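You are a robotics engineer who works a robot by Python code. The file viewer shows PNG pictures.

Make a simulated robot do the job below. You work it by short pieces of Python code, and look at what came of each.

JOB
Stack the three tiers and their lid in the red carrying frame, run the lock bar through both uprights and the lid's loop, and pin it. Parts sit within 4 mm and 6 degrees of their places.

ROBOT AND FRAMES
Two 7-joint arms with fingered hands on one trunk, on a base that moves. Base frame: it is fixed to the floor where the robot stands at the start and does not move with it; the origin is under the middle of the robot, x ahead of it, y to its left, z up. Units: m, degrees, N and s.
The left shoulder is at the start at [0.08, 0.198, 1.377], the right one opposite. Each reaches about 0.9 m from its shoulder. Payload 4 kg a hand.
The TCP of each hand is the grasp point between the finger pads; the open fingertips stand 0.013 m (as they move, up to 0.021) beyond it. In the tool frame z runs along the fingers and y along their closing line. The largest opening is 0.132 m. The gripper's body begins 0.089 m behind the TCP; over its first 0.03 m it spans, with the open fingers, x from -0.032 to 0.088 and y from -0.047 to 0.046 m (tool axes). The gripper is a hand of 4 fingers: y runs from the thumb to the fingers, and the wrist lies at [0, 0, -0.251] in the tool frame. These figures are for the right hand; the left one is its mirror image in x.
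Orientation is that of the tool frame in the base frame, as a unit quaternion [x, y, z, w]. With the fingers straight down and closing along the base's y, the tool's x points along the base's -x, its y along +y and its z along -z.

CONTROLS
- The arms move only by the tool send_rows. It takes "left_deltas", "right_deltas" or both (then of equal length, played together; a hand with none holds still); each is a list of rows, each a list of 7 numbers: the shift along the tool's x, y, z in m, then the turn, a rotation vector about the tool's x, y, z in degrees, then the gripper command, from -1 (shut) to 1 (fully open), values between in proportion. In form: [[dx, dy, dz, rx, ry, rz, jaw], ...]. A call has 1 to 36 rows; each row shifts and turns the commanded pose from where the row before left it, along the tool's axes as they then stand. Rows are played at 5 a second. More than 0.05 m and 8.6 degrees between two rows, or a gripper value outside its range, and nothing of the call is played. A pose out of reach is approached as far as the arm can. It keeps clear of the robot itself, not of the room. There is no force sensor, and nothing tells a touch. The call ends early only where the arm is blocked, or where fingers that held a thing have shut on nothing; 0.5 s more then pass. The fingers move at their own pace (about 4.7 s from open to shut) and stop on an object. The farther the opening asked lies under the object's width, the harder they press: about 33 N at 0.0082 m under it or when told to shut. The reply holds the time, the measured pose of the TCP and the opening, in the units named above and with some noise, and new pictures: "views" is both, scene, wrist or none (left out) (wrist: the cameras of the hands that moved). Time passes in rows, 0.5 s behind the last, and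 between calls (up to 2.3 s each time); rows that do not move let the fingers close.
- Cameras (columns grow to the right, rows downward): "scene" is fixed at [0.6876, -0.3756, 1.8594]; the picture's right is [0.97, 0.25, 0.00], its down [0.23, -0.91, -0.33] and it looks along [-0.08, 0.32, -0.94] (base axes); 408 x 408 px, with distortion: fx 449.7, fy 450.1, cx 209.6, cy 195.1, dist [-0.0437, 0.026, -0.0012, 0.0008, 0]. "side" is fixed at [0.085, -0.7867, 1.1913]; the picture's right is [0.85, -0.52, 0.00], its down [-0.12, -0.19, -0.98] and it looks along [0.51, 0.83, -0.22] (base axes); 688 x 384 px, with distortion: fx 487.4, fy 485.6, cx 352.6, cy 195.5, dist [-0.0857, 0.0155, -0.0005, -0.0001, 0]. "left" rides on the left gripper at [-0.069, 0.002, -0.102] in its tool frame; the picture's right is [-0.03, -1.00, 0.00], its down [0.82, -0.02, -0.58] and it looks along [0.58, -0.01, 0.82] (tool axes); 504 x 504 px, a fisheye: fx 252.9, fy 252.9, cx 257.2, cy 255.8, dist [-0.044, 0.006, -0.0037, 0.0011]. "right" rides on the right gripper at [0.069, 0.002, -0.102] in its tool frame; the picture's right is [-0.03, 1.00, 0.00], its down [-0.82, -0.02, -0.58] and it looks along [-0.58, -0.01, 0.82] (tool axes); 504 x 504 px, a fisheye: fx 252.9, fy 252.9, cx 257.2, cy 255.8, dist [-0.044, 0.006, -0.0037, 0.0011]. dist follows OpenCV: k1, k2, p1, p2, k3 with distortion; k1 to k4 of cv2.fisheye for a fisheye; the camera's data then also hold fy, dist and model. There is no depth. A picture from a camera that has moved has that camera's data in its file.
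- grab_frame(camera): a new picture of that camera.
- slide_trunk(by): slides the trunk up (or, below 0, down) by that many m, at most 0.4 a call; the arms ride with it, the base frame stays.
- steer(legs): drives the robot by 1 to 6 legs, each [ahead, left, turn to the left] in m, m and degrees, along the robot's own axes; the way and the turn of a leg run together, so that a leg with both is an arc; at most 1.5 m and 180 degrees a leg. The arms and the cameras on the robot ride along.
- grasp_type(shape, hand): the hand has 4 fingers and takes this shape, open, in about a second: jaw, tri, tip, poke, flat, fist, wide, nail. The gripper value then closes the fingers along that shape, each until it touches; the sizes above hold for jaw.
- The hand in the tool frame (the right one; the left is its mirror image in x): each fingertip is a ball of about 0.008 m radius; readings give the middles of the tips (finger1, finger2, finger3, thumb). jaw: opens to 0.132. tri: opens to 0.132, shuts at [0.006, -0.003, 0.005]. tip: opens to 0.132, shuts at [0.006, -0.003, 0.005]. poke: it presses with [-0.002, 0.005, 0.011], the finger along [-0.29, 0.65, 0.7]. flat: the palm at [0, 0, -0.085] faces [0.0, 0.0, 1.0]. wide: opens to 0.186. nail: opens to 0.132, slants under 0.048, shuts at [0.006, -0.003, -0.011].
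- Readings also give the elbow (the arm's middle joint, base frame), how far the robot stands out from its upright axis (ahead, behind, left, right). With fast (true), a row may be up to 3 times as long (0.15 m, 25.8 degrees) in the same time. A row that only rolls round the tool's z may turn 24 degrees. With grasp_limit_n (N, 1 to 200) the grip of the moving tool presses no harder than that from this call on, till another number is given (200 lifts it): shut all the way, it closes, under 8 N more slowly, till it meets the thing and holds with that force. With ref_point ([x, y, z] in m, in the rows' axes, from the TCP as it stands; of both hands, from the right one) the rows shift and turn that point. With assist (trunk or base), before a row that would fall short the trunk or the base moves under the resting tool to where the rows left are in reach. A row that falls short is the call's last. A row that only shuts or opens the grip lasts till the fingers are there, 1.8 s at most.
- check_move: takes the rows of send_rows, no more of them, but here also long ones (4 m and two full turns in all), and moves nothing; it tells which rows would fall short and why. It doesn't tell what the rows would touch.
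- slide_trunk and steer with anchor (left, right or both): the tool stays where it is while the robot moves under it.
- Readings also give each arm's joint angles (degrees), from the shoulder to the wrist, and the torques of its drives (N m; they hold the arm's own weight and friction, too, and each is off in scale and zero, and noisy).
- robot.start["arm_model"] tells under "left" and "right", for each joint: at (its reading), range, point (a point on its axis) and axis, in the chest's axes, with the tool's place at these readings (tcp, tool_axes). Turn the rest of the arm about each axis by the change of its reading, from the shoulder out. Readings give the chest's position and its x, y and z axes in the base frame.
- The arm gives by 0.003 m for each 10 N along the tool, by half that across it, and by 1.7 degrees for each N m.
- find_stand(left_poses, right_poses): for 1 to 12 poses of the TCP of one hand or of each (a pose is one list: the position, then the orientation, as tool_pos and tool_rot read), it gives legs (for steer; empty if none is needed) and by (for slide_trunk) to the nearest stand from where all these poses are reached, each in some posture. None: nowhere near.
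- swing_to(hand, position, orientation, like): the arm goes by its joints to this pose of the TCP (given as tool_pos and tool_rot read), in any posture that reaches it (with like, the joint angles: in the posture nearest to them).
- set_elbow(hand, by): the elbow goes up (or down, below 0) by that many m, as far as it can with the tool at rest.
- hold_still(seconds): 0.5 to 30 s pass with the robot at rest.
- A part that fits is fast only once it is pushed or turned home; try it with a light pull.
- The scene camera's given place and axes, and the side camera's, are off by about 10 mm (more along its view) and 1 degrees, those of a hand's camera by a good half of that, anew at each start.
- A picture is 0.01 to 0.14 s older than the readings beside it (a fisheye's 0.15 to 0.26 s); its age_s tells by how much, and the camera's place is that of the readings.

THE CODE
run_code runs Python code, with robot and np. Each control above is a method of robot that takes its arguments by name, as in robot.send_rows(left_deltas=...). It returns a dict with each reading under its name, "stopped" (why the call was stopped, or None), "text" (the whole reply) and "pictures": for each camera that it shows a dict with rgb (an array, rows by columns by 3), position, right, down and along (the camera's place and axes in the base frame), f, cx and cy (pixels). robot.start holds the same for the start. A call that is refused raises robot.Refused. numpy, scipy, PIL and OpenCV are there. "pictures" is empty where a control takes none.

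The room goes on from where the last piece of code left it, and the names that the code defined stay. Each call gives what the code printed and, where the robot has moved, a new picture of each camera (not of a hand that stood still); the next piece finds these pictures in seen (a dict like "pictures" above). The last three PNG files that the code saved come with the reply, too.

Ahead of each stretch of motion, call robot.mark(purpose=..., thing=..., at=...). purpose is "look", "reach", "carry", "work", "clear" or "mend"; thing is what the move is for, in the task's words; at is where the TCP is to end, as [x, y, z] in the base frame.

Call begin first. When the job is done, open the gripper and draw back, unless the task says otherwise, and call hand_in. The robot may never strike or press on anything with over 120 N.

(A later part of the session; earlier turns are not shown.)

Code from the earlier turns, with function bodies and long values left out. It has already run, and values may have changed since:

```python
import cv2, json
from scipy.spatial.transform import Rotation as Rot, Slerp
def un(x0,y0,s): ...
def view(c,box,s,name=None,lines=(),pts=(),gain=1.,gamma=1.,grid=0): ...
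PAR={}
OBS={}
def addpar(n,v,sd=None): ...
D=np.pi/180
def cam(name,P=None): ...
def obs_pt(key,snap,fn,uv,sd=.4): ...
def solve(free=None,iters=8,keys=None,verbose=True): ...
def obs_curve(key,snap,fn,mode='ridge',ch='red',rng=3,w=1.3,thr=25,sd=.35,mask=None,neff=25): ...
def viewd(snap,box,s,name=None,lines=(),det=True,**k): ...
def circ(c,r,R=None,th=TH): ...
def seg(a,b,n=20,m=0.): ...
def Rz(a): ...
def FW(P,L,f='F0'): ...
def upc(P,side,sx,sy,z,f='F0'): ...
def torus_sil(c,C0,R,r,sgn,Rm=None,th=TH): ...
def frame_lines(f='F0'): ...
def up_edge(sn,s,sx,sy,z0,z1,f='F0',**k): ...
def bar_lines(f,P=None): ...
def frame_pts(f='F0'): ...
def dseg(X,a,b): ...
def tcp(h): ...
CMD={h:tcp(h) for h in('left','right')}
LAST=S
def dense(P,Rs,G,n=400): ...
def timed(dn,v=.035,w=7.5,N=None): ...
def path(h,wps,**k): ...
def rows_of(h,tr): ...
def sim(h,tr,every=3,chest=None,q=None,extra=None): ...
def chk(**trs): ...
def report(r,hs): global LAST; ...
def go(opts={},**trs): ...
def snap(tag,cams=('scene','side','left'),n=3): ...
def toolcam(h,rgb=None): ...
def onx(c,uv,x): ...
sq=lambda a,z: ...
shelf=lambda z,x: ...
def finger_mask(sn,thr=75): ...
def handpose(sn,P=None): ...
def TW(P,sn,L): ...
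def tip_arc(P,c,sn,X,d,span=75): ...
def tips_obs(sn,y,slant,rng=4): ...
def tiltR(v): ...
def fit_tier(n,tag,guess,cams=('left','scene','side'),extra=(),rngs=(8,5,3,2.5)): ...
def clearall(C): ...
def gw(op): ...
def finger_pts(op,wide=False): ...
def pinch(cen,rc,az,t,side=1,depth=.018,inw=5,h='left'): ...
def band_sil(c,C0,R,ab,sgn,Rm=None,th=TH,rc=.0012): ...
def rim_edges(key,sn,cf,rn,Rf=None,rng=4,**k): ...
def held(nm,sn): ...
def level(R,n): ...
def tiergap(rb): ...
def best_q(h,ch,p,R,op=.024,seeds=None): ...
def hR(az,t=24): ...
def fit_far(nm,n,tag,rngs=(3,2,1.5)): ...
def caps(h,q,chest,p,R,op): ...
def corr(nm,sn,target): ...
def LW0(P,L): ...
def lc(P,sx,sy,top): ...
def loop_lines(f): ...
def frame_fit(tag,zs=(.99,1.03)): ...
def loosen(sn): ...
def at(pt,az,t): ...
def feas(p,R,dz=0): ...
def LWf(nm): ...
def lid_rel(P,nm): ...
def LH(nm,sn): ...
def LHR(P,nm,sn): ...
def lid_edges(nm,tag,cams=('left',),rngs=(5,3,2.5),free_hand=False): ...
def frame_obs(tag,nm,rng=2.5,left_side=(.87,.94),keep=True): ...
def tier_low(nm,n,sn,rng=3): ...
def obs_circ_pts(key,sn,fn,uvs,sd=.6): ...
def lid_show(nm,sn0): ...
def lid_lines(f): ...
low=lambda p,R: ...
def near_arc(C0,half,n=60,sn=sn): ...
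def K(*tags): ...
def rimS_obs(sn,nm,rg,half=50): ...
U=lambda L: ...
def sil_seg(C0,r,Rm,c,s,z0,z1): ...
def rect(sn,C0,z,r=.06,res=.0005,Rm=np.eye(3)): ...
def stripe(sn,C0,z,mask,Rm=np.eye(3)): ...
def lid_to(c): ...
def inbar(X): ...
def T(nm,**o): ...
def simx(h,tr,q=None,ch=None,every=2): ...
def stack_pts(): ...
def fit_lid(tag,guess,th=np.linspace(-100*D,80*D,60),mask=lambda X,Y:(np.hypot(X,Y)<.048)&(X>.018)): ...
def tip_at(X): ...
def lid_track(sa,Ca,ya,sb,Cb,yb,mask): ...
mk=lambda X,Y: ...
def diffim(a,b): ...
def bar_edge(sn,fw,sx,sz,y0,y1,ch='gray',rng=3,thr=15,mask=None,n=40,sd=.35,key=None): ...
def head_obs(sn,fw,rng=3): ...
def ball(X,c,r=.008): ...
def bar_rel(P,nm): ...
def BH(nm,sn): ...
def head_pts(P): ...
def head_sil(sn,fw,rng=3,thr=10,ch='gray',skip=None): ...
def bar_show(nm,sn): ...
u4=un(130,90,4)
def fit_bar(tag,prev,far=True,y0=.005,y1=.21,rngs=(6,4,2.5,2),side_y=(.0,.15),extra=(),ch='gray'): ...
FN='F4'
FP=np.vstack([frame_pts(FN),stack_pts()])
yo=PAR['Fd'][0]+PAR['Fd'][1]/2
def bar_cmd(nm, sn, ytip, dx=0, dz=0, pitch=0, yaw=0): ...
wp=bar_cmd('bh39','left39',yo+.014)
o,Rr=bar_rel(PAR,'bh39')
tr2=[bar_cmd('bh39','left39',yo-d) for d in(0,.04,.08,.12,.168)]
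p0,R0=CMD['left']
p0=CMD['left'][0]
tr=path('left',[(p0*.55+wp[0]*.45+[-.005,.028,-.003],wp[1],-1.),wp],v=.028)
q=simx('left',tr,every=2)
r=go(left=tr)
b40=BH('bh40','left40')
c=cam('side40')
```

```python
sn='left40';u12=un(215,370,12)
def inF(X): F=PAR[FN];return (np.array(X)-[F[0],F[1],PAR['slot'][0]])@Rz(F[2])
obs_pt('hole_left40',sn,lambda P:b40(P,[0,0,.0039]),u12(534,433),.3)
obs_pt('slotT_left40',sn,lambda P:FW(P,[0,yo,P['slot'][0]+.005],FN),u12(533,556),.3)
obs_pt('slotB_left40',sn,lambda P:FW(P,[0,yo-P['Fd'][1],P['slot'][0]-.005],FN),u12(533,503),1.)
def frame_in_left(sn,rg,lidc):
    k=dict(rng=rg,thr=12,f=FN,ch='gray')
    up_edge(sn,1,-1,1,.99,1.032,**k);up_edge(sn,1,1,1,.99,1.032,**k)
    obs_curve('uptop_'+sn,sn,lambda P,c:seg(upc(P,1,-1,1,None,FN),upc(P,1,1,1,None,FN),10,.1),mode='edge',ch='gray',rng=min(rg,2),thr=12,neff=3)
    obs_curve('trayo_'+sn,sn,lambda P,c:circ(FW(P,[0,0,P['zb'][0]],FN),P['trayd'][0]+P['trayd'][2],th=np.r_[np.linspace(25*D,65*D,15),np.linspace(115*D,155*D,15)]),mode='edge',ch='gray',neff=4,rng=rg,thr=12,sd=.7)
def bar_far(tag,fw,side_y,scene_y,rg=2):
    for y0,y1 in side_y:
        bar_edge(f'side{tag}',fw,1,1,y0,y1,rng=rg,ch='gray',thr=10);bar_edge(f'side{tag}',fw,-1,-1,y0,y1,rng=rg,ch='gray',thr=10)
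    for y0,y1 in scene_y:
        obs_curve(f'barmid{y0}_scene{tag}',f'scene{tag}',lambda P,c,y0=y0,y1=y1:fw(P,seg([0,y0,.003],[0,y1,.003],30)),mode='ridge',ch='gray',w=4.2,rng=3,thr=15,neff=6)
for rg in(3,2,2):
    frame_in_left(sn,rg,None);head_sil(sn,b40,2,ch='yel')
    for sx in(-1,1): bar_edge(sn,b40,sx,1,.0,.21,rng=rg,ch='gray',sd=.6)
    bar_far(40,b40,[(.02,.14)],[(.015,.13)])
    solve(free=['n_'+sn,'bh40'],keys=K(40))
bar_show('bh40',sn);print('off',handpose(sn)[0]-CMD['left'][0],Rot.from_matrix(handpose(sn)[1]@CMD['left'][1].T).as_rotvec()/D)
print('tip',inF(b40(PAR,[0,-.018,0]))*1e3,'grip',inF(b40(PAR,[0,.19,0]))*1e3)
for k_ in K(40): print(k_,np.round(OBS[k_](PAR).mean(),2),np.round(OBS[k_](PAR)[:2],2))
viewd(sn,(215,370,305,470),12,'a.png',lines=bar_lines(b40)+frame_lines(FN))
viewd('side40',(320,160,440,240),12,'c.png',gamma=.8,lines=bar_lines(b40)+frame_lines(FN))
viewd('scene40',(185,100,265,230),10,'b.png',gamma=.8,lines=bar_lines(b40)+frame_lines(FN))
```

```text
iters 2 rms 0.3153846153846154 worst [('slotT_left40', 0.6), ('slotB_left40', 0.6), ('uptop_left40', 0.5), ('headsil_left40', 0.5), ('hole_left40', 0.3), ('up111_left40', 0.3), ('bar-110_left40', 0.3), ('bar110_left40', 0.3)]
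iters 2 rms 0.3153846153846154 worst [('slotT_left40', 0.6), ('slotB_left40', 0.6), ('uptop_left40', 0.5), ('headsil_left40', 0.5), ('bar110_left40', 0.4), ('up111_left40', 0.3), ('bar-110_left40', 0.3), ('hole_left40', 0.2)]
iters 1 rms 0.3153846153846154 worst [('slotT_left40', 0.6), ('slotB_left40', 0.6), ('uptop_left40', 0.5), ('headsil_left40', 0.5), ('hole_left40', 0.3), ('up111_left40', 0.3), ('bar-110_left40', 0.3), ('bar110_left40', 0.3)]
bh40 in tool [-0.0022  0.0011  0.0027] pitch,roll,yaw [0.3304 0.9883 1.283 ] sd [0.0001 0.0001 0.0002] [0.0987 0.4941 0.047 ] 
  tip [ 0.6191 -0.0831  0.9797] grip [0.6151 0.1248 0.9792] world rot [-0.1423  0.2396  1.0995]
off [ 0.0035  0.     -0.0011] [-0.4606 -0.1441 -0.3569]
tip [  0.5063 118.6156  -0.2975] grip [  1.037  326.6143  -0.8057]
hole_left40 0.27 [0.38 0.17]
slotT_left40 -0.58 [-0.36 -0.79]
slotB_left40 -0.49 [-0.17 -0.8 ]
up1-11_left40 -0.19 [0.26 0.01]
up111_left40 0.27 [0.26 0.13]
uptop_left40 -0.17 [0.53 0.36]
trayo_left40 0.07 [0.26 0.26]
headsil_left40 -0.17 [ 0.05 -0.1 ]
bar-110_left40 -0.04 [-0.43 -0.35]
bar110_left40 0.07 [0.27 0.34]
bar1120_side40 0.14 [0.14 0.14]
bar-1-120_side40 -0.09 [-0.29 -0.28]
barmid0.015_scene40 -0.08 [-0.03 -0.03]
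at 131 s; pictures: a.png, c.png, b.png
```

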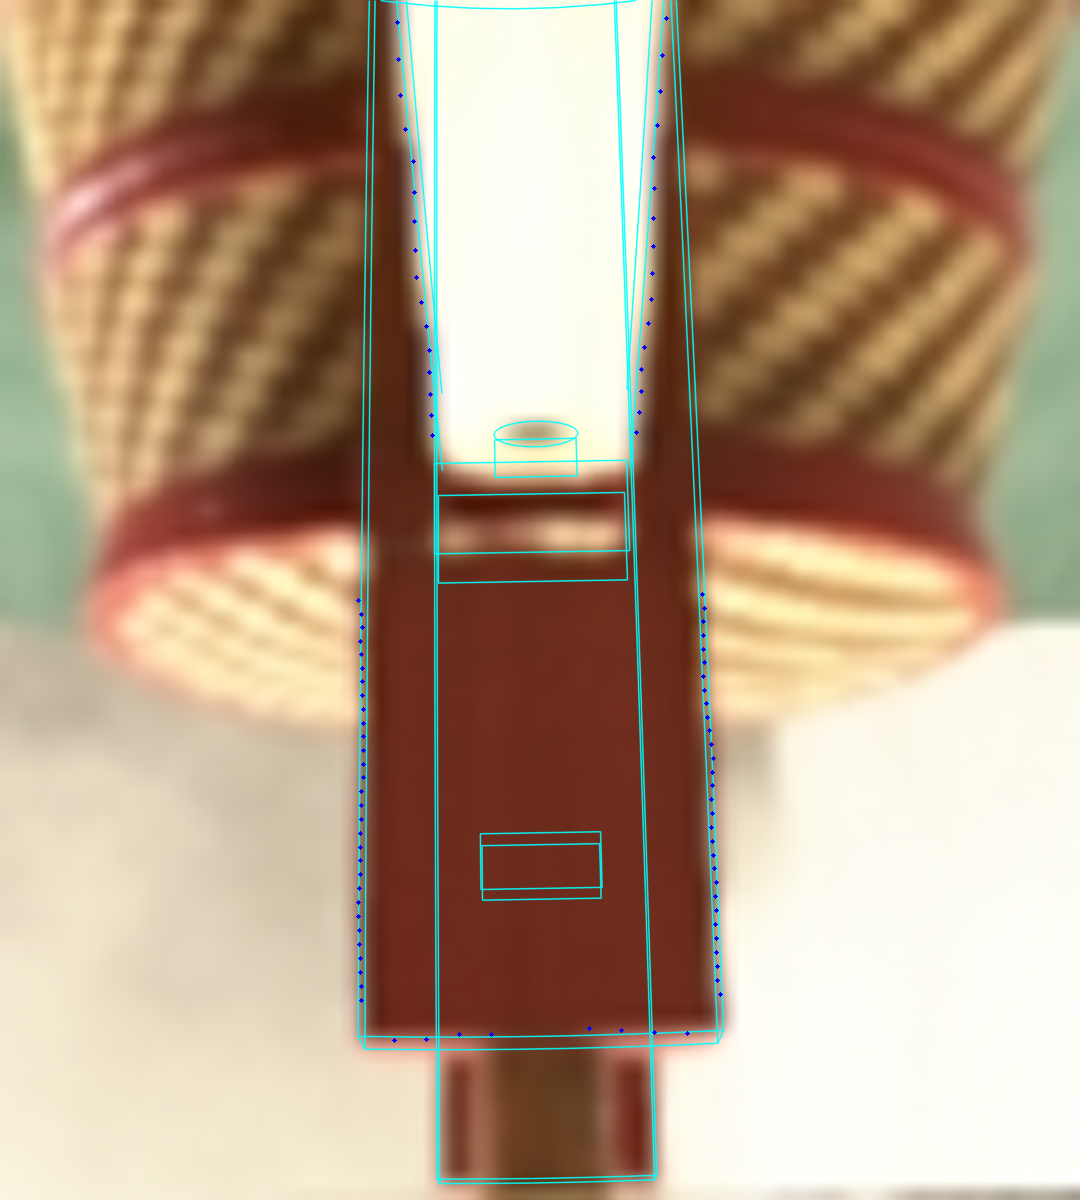

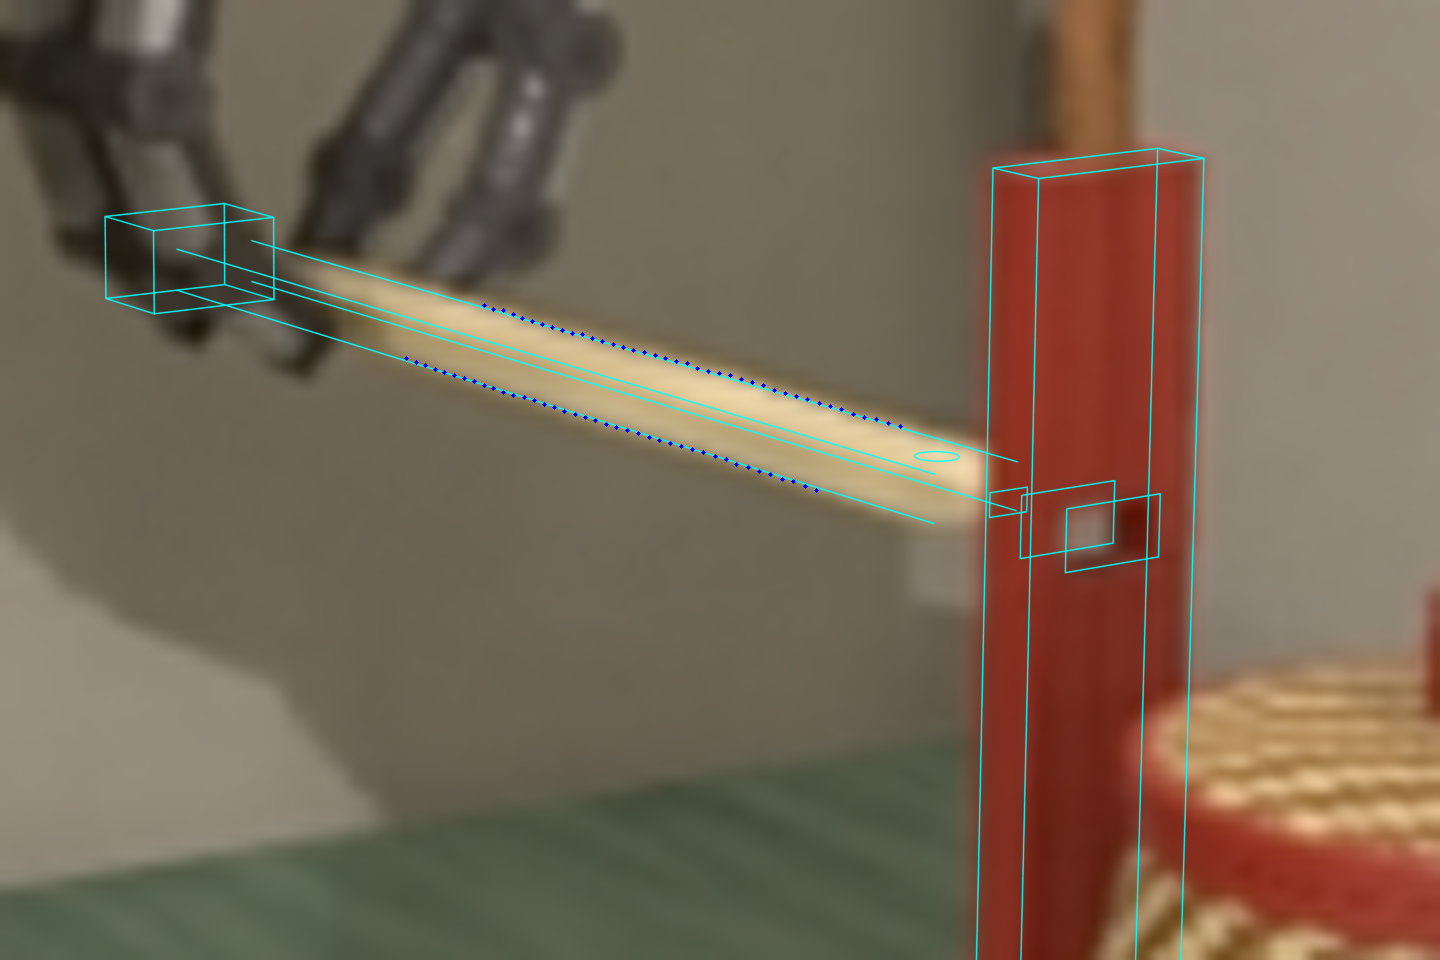

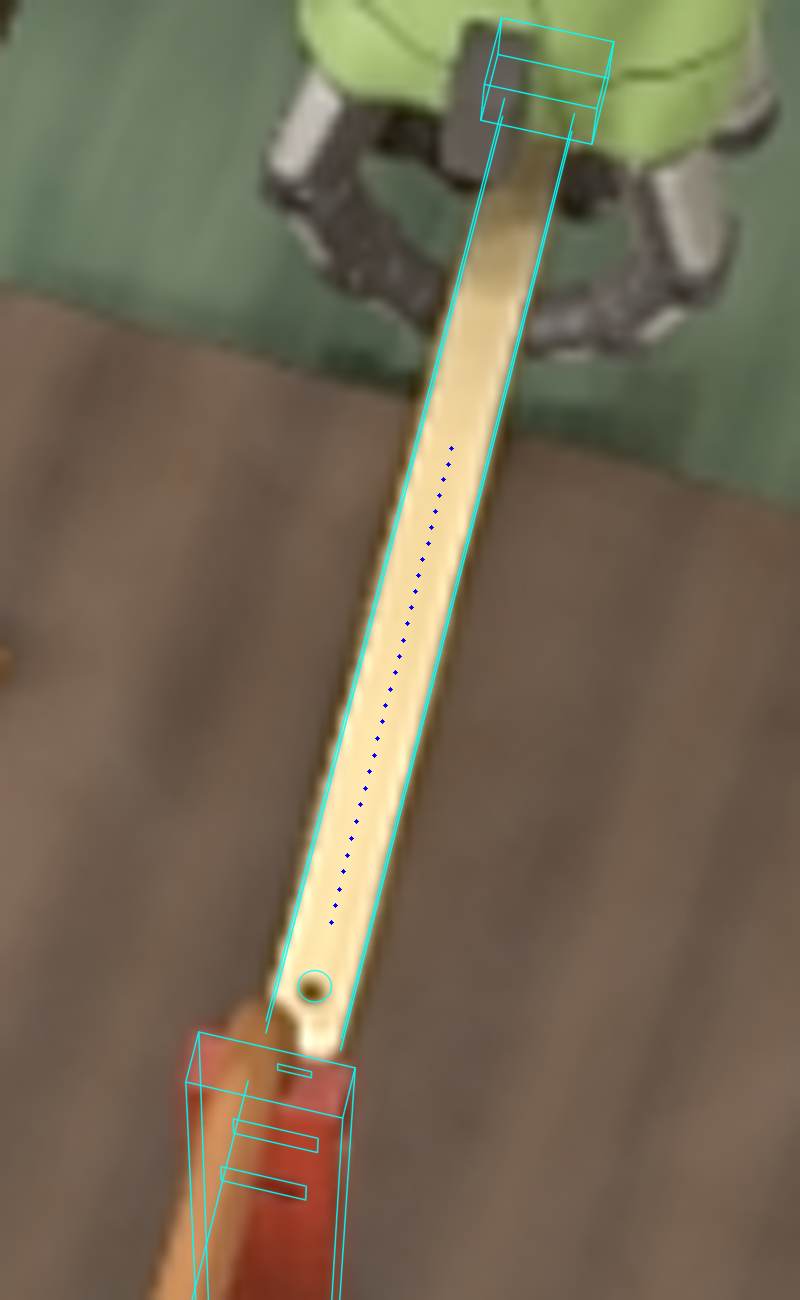

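```python
w1=bar_cmd('bh40','left40',yo+.004);w2=bar_cmd('bh40','left40',yo-.016)
tr=path('left',[w1,w2],v=.006)
robot.mark(purpose='work',thing='lock bar',at=[float(x) for x in w2[0]])
r=go(left=tr)
snap(41,n=4)
def frame_chk(tag):
    nm=f'F_{tag}';addpar(nm,PAR[FN],[.01,.01,.1]);k=dict(rng=2.5,thr=12,f=nm)
    ks=set(OBS)
    for i in range(2):
        up_edge(f'side{tag}',-1,-1,1,.99,1.03,**k);up_edge(f'side{tag}',-1,1,-1,.84,1.03,**k)
        up_edge(f'side{tag}',1,-1,1,.87,.96,**k);up_edge(f'side{tag}',1,1,-1,.99,1.03,**k)
        up_edge(f'scene{tag}',1,1,1,.85,1.02,**k);up_edge(f'scene{tag}',-1,-1,-1,.83,1.02,**k)
        obs_curve(f'tray_scene{tag}',f'scene{tag}',lambda P,c:torus_sil(c,FW(P,[0,0,P['trayd'][1]],nm),P['trayd'][0],P['rb'][0],1,th=np.r_[np.linspace(-50*D,50*D,30),np.linspace(170*D,245*D,25)]),mode='up',neff=10,rng=1.5,thr=12)
        new=[k_ for k_ in OBS if k_ not in ks];solve(free=[nm],keys=new,verbose=False)
    for k_ in new: OBS.pop(k_)
    print(nm,PAR[nm],'moved mm,deg',(PAR[nm]-PAR[FN])*[1e3,1e3,1/D]);return PAR[nm]
frame_chk(40);frame_chk(41)
def fit_bar2(tag,prev,side_y,scene_y,y0=.02):
    sn=f'left{tag}';nm=f'bh{tag}';addpar(nm,PAR[prev],[.0005,.0005,.0003,.004,.01,.02]);loosen(sn);fw=BH(nm,sn)
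    for rg in(3,2,2):
        frame_in_left(sn,rg,None);head_sil(sn,fw,2,ch='yel')
        for sx in(-1,1): bar_edge(sn,fw,sx,1,y0,.21,rng=rg,ch='gray',sd=.6)
        bar_far(tag,fw,side_y,scene_y)
        solve(free=['n_'+sn,nm],keys=K(tag),verbose=rg==2)
    bar_show(nm,sn);print('off',handpose(sn)[0]-CMD['left'][0],Rot.from_matrix(handpose(sn)[1]@CMD['left'][1].T).as_rotvec()/D)
    print('tip',inF(fw(PAR,[0,-.018,0]))*1e3,'grip',inF(fw(PAR,[0,.19,0]))*1e3);return fw
b41=fit_bar2(41,'bh40',[(.045,.14)],[(.03,.13)],y0=.01)
viewd('left41',(215,360,305,460),10,'a.png')
viewd('side41',(330,160,450,240),12,'c.png',gamma=.8)
```

```text
t 133.2 stopped None chest [0.1378, -0.0011, 1.3853]
left tcp [0.6134 0.091  0.9834] err mm [ 1.1 -0.6 -0.5] deg [-0.46  0.1  -0.2 ] read [0.6126, 0.0905, 0.9836] open 0.0102 
 q [3.8, -29.7, 72.5, 72.1, 117.6, 151.1, -50.1] tau [-0.3, 6.7, 11.01, 6.66, -0.05, 0.0, 0.02] 
 tips [[-0.018, 0.0136, 0.0045], [0.0176, 0.0132, 0.0056], [0.017, -0.0131, 0.0049], [-0.0179, -0.011, 0.0047]]
F_40 [ 0.6207 -0.2017  0.0255] moved mm,deg [-0.4739  0.0176  0.2172]
F_41 [ 0.6208 -0.2017  0.0257] moved mm,deg [-0.4085  0.0755  0.2239]
iters 2 rms 0.25 worst [('headsil_left41', 0.5), ('uptop_left41', 0.4), ('bar-1110_left41', 0.3), ('bar1110_left41', 0.3), ('up111_left41', 0.3), ('up1-11_left41', 0.2), ('bar-1-145_side41', 0.2), ('trayo_left41', 0.1)]
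iters 1 rms 0.25 worst [('headsil_left41', 0.5), ('uptop_left41', 0.4), ('bar-1110_left41', 0.3), ('bar1110_left41', 0.3), ('up111_left41', 0.3), ('up1-11_left41', 0.2), ('bar-1-145_side41', 0.2), ('trayo_left41', 0.1)]
bh41 in tool [-0.0022  0.0011  0.0028] pitch,roll,yaw [0.5186 0.9033 1.205 ] sd [0.0001 0.0001 0.0002] [0.1281 0.468  0.054 ] 
  tip [ 0.6198 -0.1137  0.9802] grip [0.614  0.0942 0.9806] world rot [0.1109 0.1438 1.6185]
off [ 0.0028  0.0004 -0.0005] [-0.5413  0.0814  0.093 ]
tip [ 0.5597 88.0166  0.1348] grip [ -0.792  296.0118   0.5448]
at 133 s; pictures: scene, left, side, a.png, c.png
```

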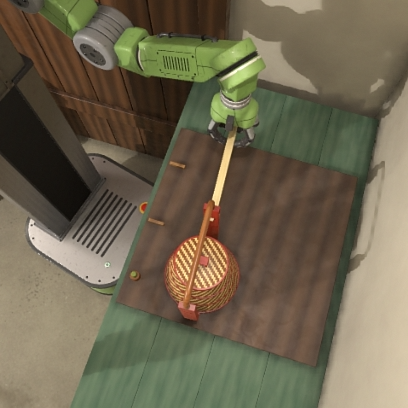

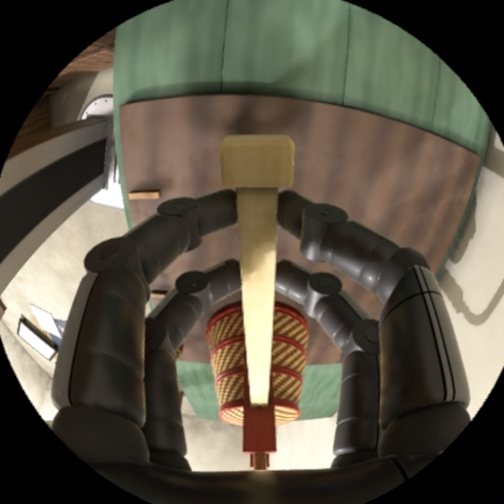

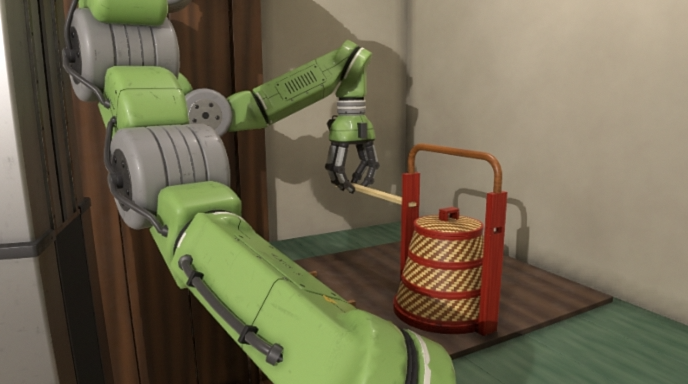

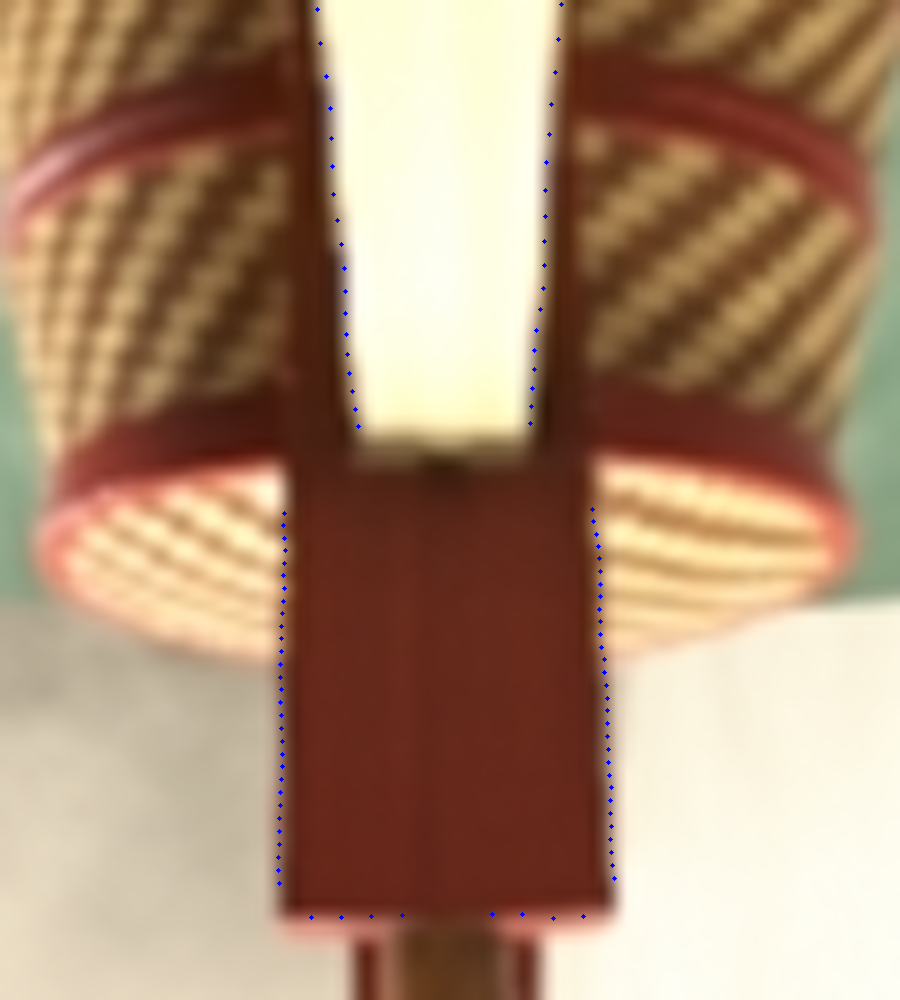

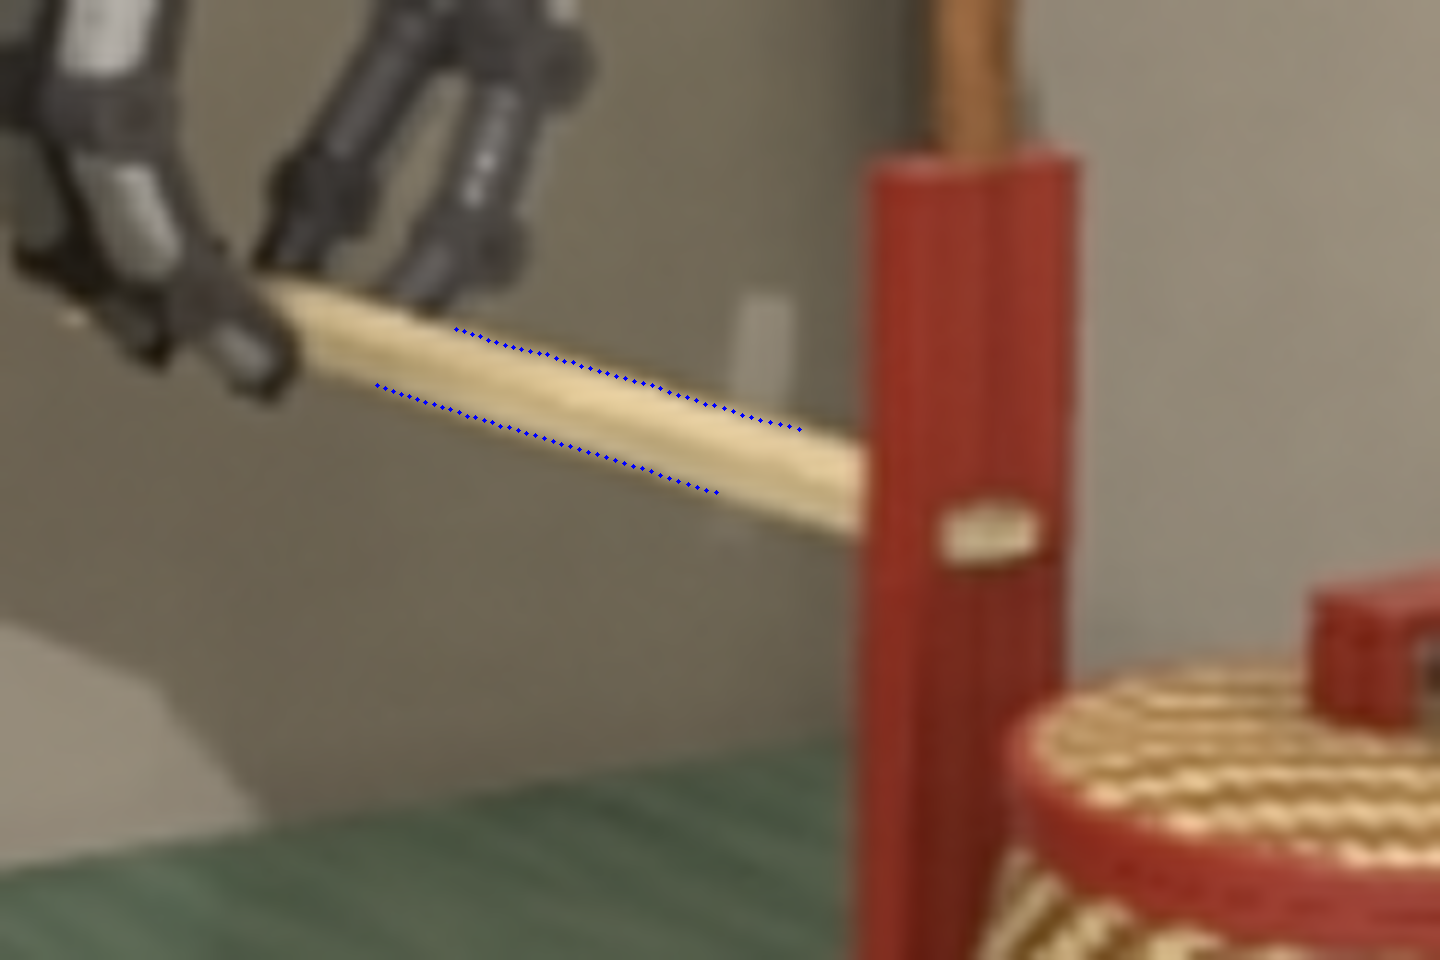

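```python
w1=bar_cmd('bh41','left41',yo-.04,yaw=.15,dx=0);w2=bar_cmd('bh41','left41',yo-.106,yaw=.15,dx=.0002)
tr=path('left',[w1,w2],v=.011)
robot.mark(purpose='work',thing='lock bar',at=[float(x) for x in w2[0]])
r=go(left=tr)
snap(42,n=4);frame_chk(42)
b42=fit_bar2(42,'bh41',[(.015,.065),(.125,.145)],[(.12,.14)],y0=.10)
print(lid_track('scene37',PAR['lid_37'][:3],1.5,'scene42',PAR['lid_37'][:3],1.5,mk))
viewd('side42',(350,160,510,250),9,'c.png',gamma=.8)
```

```text
t 135.8 stopped None chest [0.1381, -0.0013, 1.3853]
left tcp [0.6158 0.0013 0.9848] err mm [ 1.1 -0.1  1.4] deg [-0.37 -0.41 -0.37] read [0.614, 0.0007, 0.9849] open 0.0102 
 q [-9.8, -20.6, 66.6, 69.7, 116.5, 151.8, -37.8] tau [-0.37, 8.37, 11.37, 6.65, 0.16, 0.05, 0.08] 
 tips [[-0.018, 0.0136, 0.0045], [0.0176, 0.0132, 0.0056], [0.0184, -0.0127, 0.0051], [-0.0179, -0.011, 0.0047]]
F_42 [ 0.6208 -0.2017  0.0252] moved mm,deg [-0.3645  0.0507  0.1987]
iters 1 rms 0.2666666666666667 worst [('headsil_left42', 0.5), ('up1-11_left42', 0.4), ('uptop_left42', 0.4), ('bar11100_left42', 0.4), ('up111_left42', 0.3), ('trayo_left42', 0.3), ('bar-11100_left42', 0.2), ('bar1115_side42', 0.2)]
iters 1 rms 0.275 worst [('uptop_left42', 0.5), ('headsil_left42', 0.5), ('up1-11_left42', 0.4), ('bar11100_left42', 0.4), ('up111_left42', 0.3), ('trayo_left42', 0.3), ('bar-11100_left42', 0.2), ('bar1115_side42', 0.2)]
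bh42 in tool [-0.0022  0.001   0.0032] pitch,roll,yaw [1.1249 0.8546 1.5504] sd [0.0001 0.0001 0.0002] [0.1102 0.4373 0.0693] 
  tip [ 0.6207 -0.2038  0.9786] grip [0.6155 0.0041 0.9816] world rot [ 0.8277 -0.5551  1.442 ]
off [0.0017 0.0006 0.0015] [-0.3096 -0.4212 -0.2161]
tip [-0.5425 -2.0872 -1.4505] grip [ -1.2687 205.8902   1.5285]
(array([ 0.622 , -0.2009]), np.float64(1.5), np.float64(-0.99888086967929))
at 136 s; pictures: scene, left, side, c.png
```

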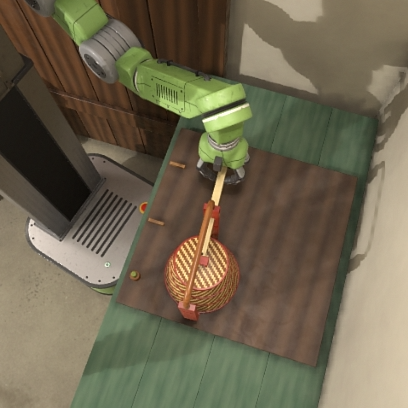

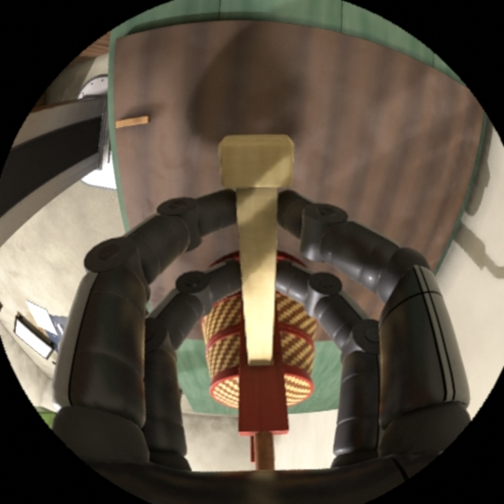

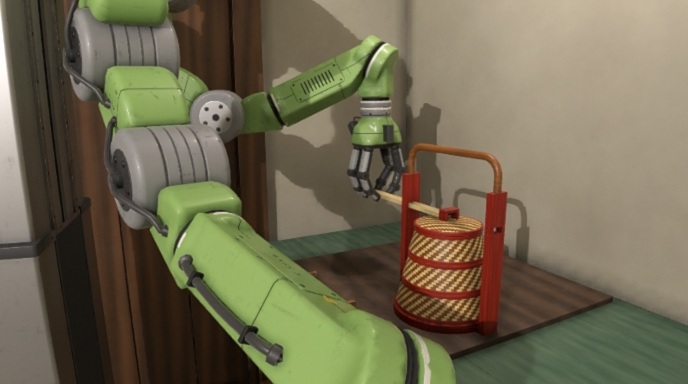

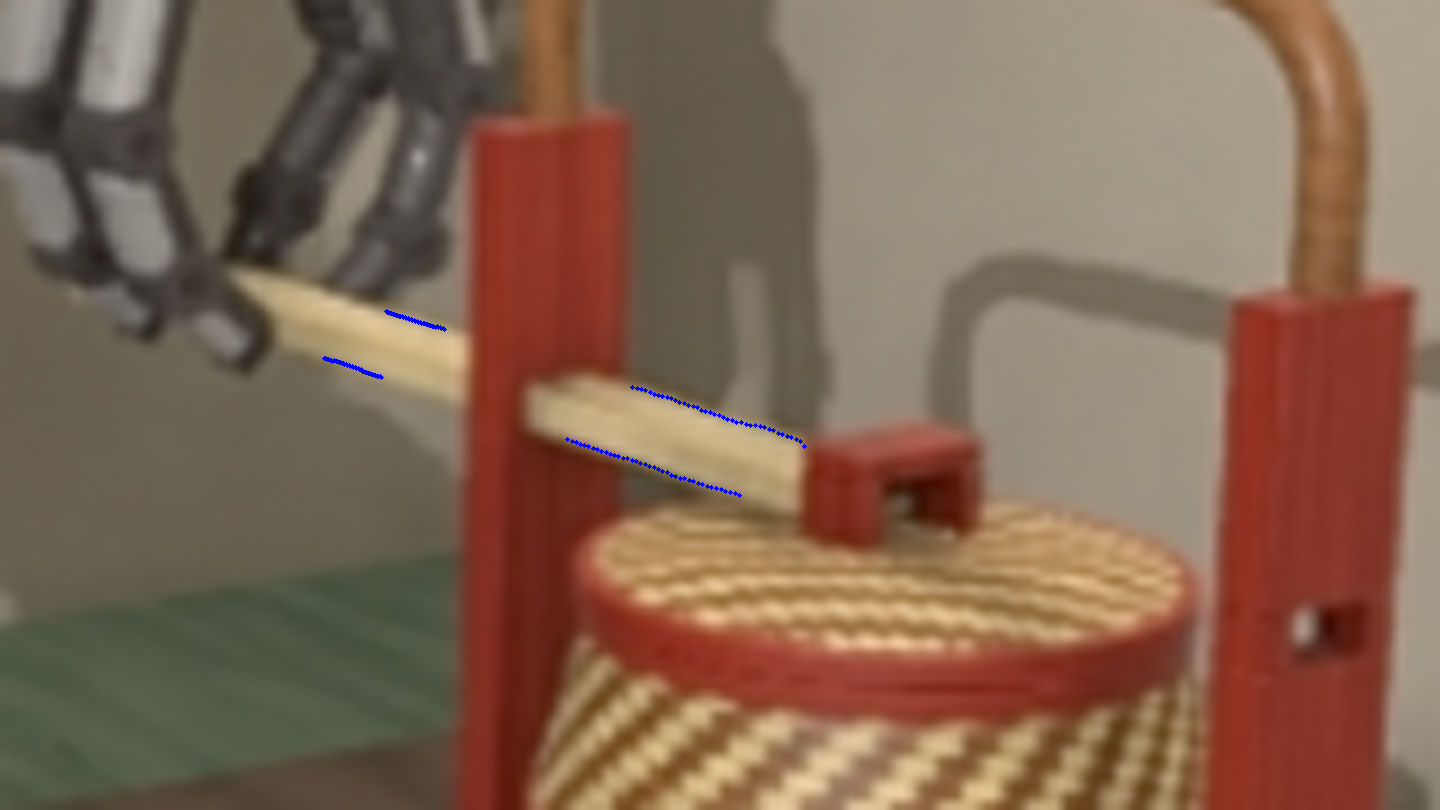

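```python
w1=bar_cmd('bh42','left42',yo-.125,yaw=.1,dz=-.0006);w2=bar_cmd('bh42','left42',yo-.152,yaw=.1,dz=-.0011)
tr=path('left',[w1,w2],v=.009)
robot.mark(purpose='work',thing='lock bar',at=[float(x) for x in w2[0]])
r=go(left=tr)
snap(43,n=4);frame_chk(43)
b43=fit_bar2(43,'bh42',[(.06,.11),(-.008,.015)],[(-.006,.01)],y0=.145)
print(lid_track('scene37',PAR['lid_37'][:3],1.5,'scene43',PAR['lid_37'][:3],1.5,mk))
viewd('side43',(350,160,510,250),9,'c.png',gamma=.8)
viewd('scene43',(170,180,250,330),8,'b.png',gamma=.8,lines=bar_lines(b43))
```

```text
t 137.7 stopped None chest [0.1383, -0.002, 1.3838]
left tcp [ 0.617  -0.0476  0.9834] err mm [ 0.4 -2.8  2.6] deg [-0.49 -0.02 -0.26] read [0.6159, -0.0472, 0.983] open 0.0101 
 q [-15.0, -13.1, 61.7, 66.6, 118.0, 151.4, -31.8] tau [0.05, 9.99, 11.24, 6.19, -0.03, 0.0, 0.07] 
 tips [[-0.018, 0.0136, 0.0045], [0.0176, 0.0132, 0.0056], [0.0178, -0.0122, 0.0056], [-0.0179, -0.012, 0.005]]
F_43 [ 0.6208 -0.2017  0.0255] moved mm,deg [-0.358   0.095   0.2123]
iters 2 rms 0.5799999999999998 worst [('up111_left43', 2.4), ('bar1160_side43', 0.6), ('headsil_left43', 0.5), ('up1-11_left43', 0.4), ('bar11145_left43', 0.4), ('bar11-8_side43', 0.4), ('bar-11145_left43', 0.3), ('bar-1-1-8_side43', 0.3)]
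iters 1 rms 0.6 worst [('up111_left43', 2.5), ('bar1160_side43', 0.6), ('headsil_left43', 0.5), ('bar11-8_side43', 0.5), ('up1-11_left43', 0.4), ('bar11145_left43', 0.4), ('bar-11145_left43', 0.3), ('bar-1-1-8_side43', 0.3)]
bh43 in tool [-0.0023  0.0009  0.0034] pitch,roll,yaw [0.9967 0.9254 1.3415] sd [0.0001 0.0001 0.0002] [0.1652 0.4165 0.0803] 
  tip [ 0.6211 -0.2573  0.9823] grip [ 0.617  -0.0493  0.9797] world rot [-0.7239  0.4912  1.1288]
off [ 0.0013 -0.0067  0.0024] [-0.912  -0.0061 -0.2196]
tip [ -1.2797 -55.5247   2.2767] grip [ -0.8657 152.4585  -0.3335]
(array([ 0.622 , -0.2009]), np.float64(1.5133810638605327), np.float64(-0.9986273246107259))
at 138 s; pictures: scene, left, side, c.png, b.png
```

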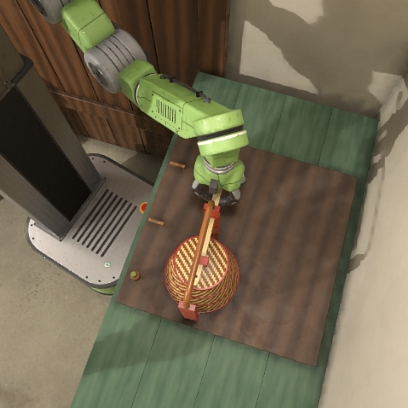

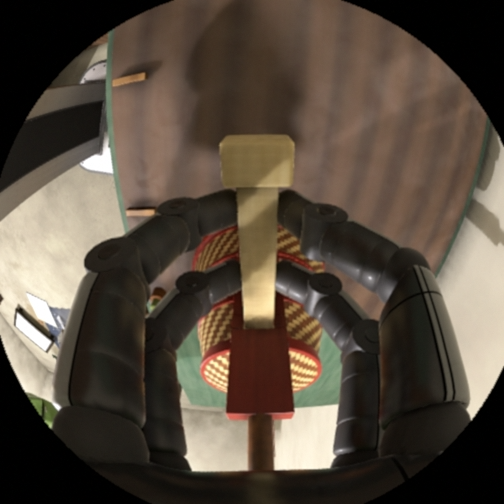

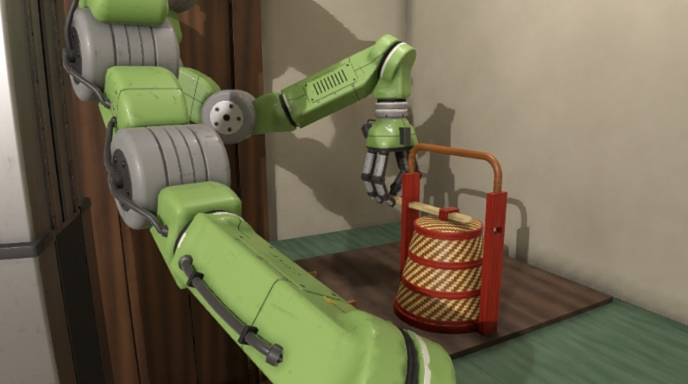

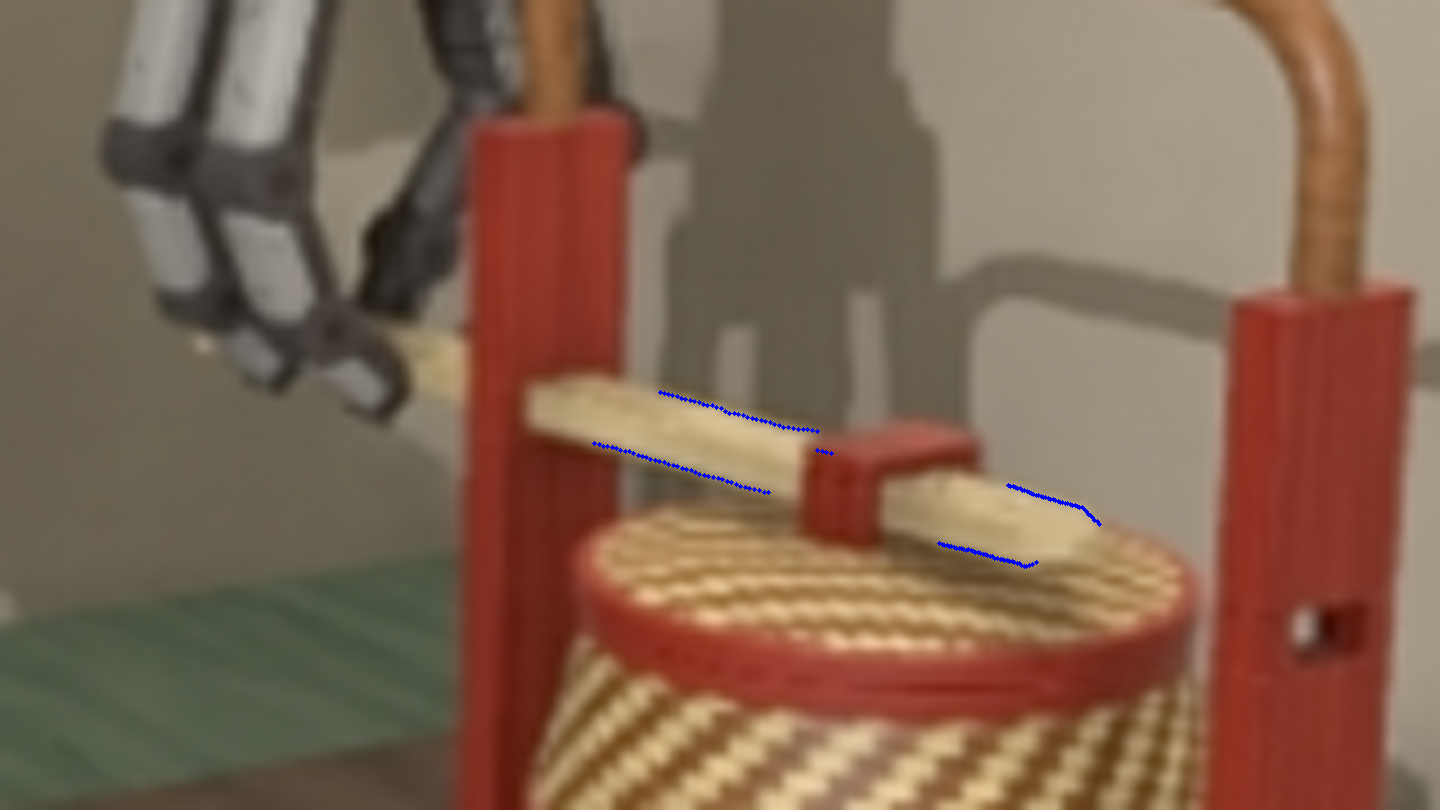

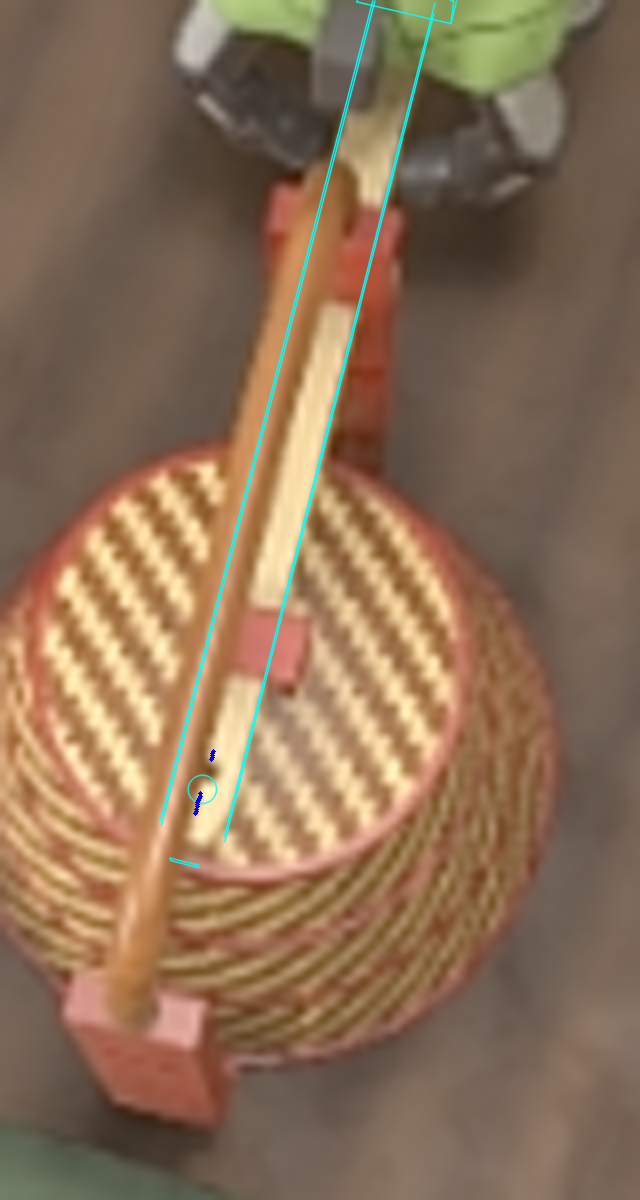

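```python
def drop(tag):
    for k_ in K(tag): OBS.pop(k_)
def frame_in_left(sn,rg,lidc,z0=.985):
    k=dict(rng=rg,thr=12,f=FN,ch='G')
    up_edge(sn,1,-1,1,1.015,1.033,**k);up_edge(sn,1,1,1,1.015,1.033,**k)
    obs_curve('uptop_'+sn,sn,lambda P,c:seg(upc(P,1,-1,1,None,FN),upc(P,1,1,1,None,FN),10,.1),mode='edge',ch='gray',rng=min(rg,2),thr=12,neff=3)
    obs_curve('lido_'+sn,sn,lambda P,c:circ(P['lid_37'][:3]+[0,0,.001],.057,th=np.r_[np.linspace(-45*D,10*D,15),np.linspace(170*D,225*D,15)]),mode='edge',ch='red',neff=6,rng=min(rg,2),thr=12,sd=.5)
drop(43);sn='left43'
PAR['n_left43'][:]=0;PAR['bh43']=PAR['bh42'].copy()
obs_pt('hole_scene43','scene43',lambda P:b43(P,[0,0,.0039]),un(170,180,8)(206,773),.5)
for rg in(4,3,2):
    frame_in_left(sn,rg,None);head_sil(sn,b43,2,ch='yel')
    for sx in(-1,1): bar_edge(sn,b43,sx,1,.145,.21,rng=2,ch='gray',sd=.6)
    bar_far(43,b43,[(.068,.11),(.0,.015)],[])
    solve(free=['n_'+sn,'bh43'],keys=K(43))
bar_show('bh43',sn);print('off',handpose(sn)[0]-CMD['left'][0],Rot.from_matrix(handpose(sn)[1]@CMD['left'][1].T).as_rotvec()/D)
print('tip',inF(b43(PAR,[0,-.018,0]))*1e3,'grip',inF(b43(PAR,[0,.19,0]))*1e3)
viewd(sn,(180,280,340,440),8,'a.png',gamma=.8,lines=bar_lines(b43)+frame_lines(FN))
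```

```text
iters 3 rms 0.33 worst [('lido_left43', 1.1), ('headsil_left43', 0.5), ('bar-11145_left43', 0.4), ('bar11145_left43', 0.4), ('up1-11_left43', 0.2), ('bar-1-168_side43', 0.2), ('bar110_side43', 0.2), ('hole_scene43', 0.1)]
iters 2 rms 0.41818181818181815 worst [('hole_scene43', 1.3), ('lido_left43', 1.0), ('headsil_left43', 0.5), ('bar11145_left43', 0.4), ('up1-11_left43', 0.3), ('bar-11145_left43', 0.3), ('bar-1-168_side43', 0.2), ('bar110_side43', 0.2)]
iters 2 rms 0.425 worst [('hole_scene43', 1.4), ('lido_left43', 0.9), ('headsil_left43', 0.5), ('uptop_left43', 0.5), ('bar11145_left43', 0.4), ('up1-11_left43', 0.3), ('bar-11145_left43', 0.3), ('bar1168_side43', 0.2)]
bh43 in tool [-0.0023  0.0009  0.0032] pitch,roll,yaw [0.844  0.5889 1.3584] sd [0.0001 0.0001 0.0002] [0.0959 0.4178 0.0838] 
  tip [ 0.6217 -0.2513  0.9821] grip [ 0.618  -0.0434  0.9788] world rot [-0.8998  0.0678  1.0366]
off [ 0.0022 -0.0008  0.0014] [-0.9336 -0.0937 -0.3331]
tip [ -0.5294 -49.5953   2.0663] grip [  0.2285 158.3777  -1.1977]
at 138 s; pictures: a.png
```

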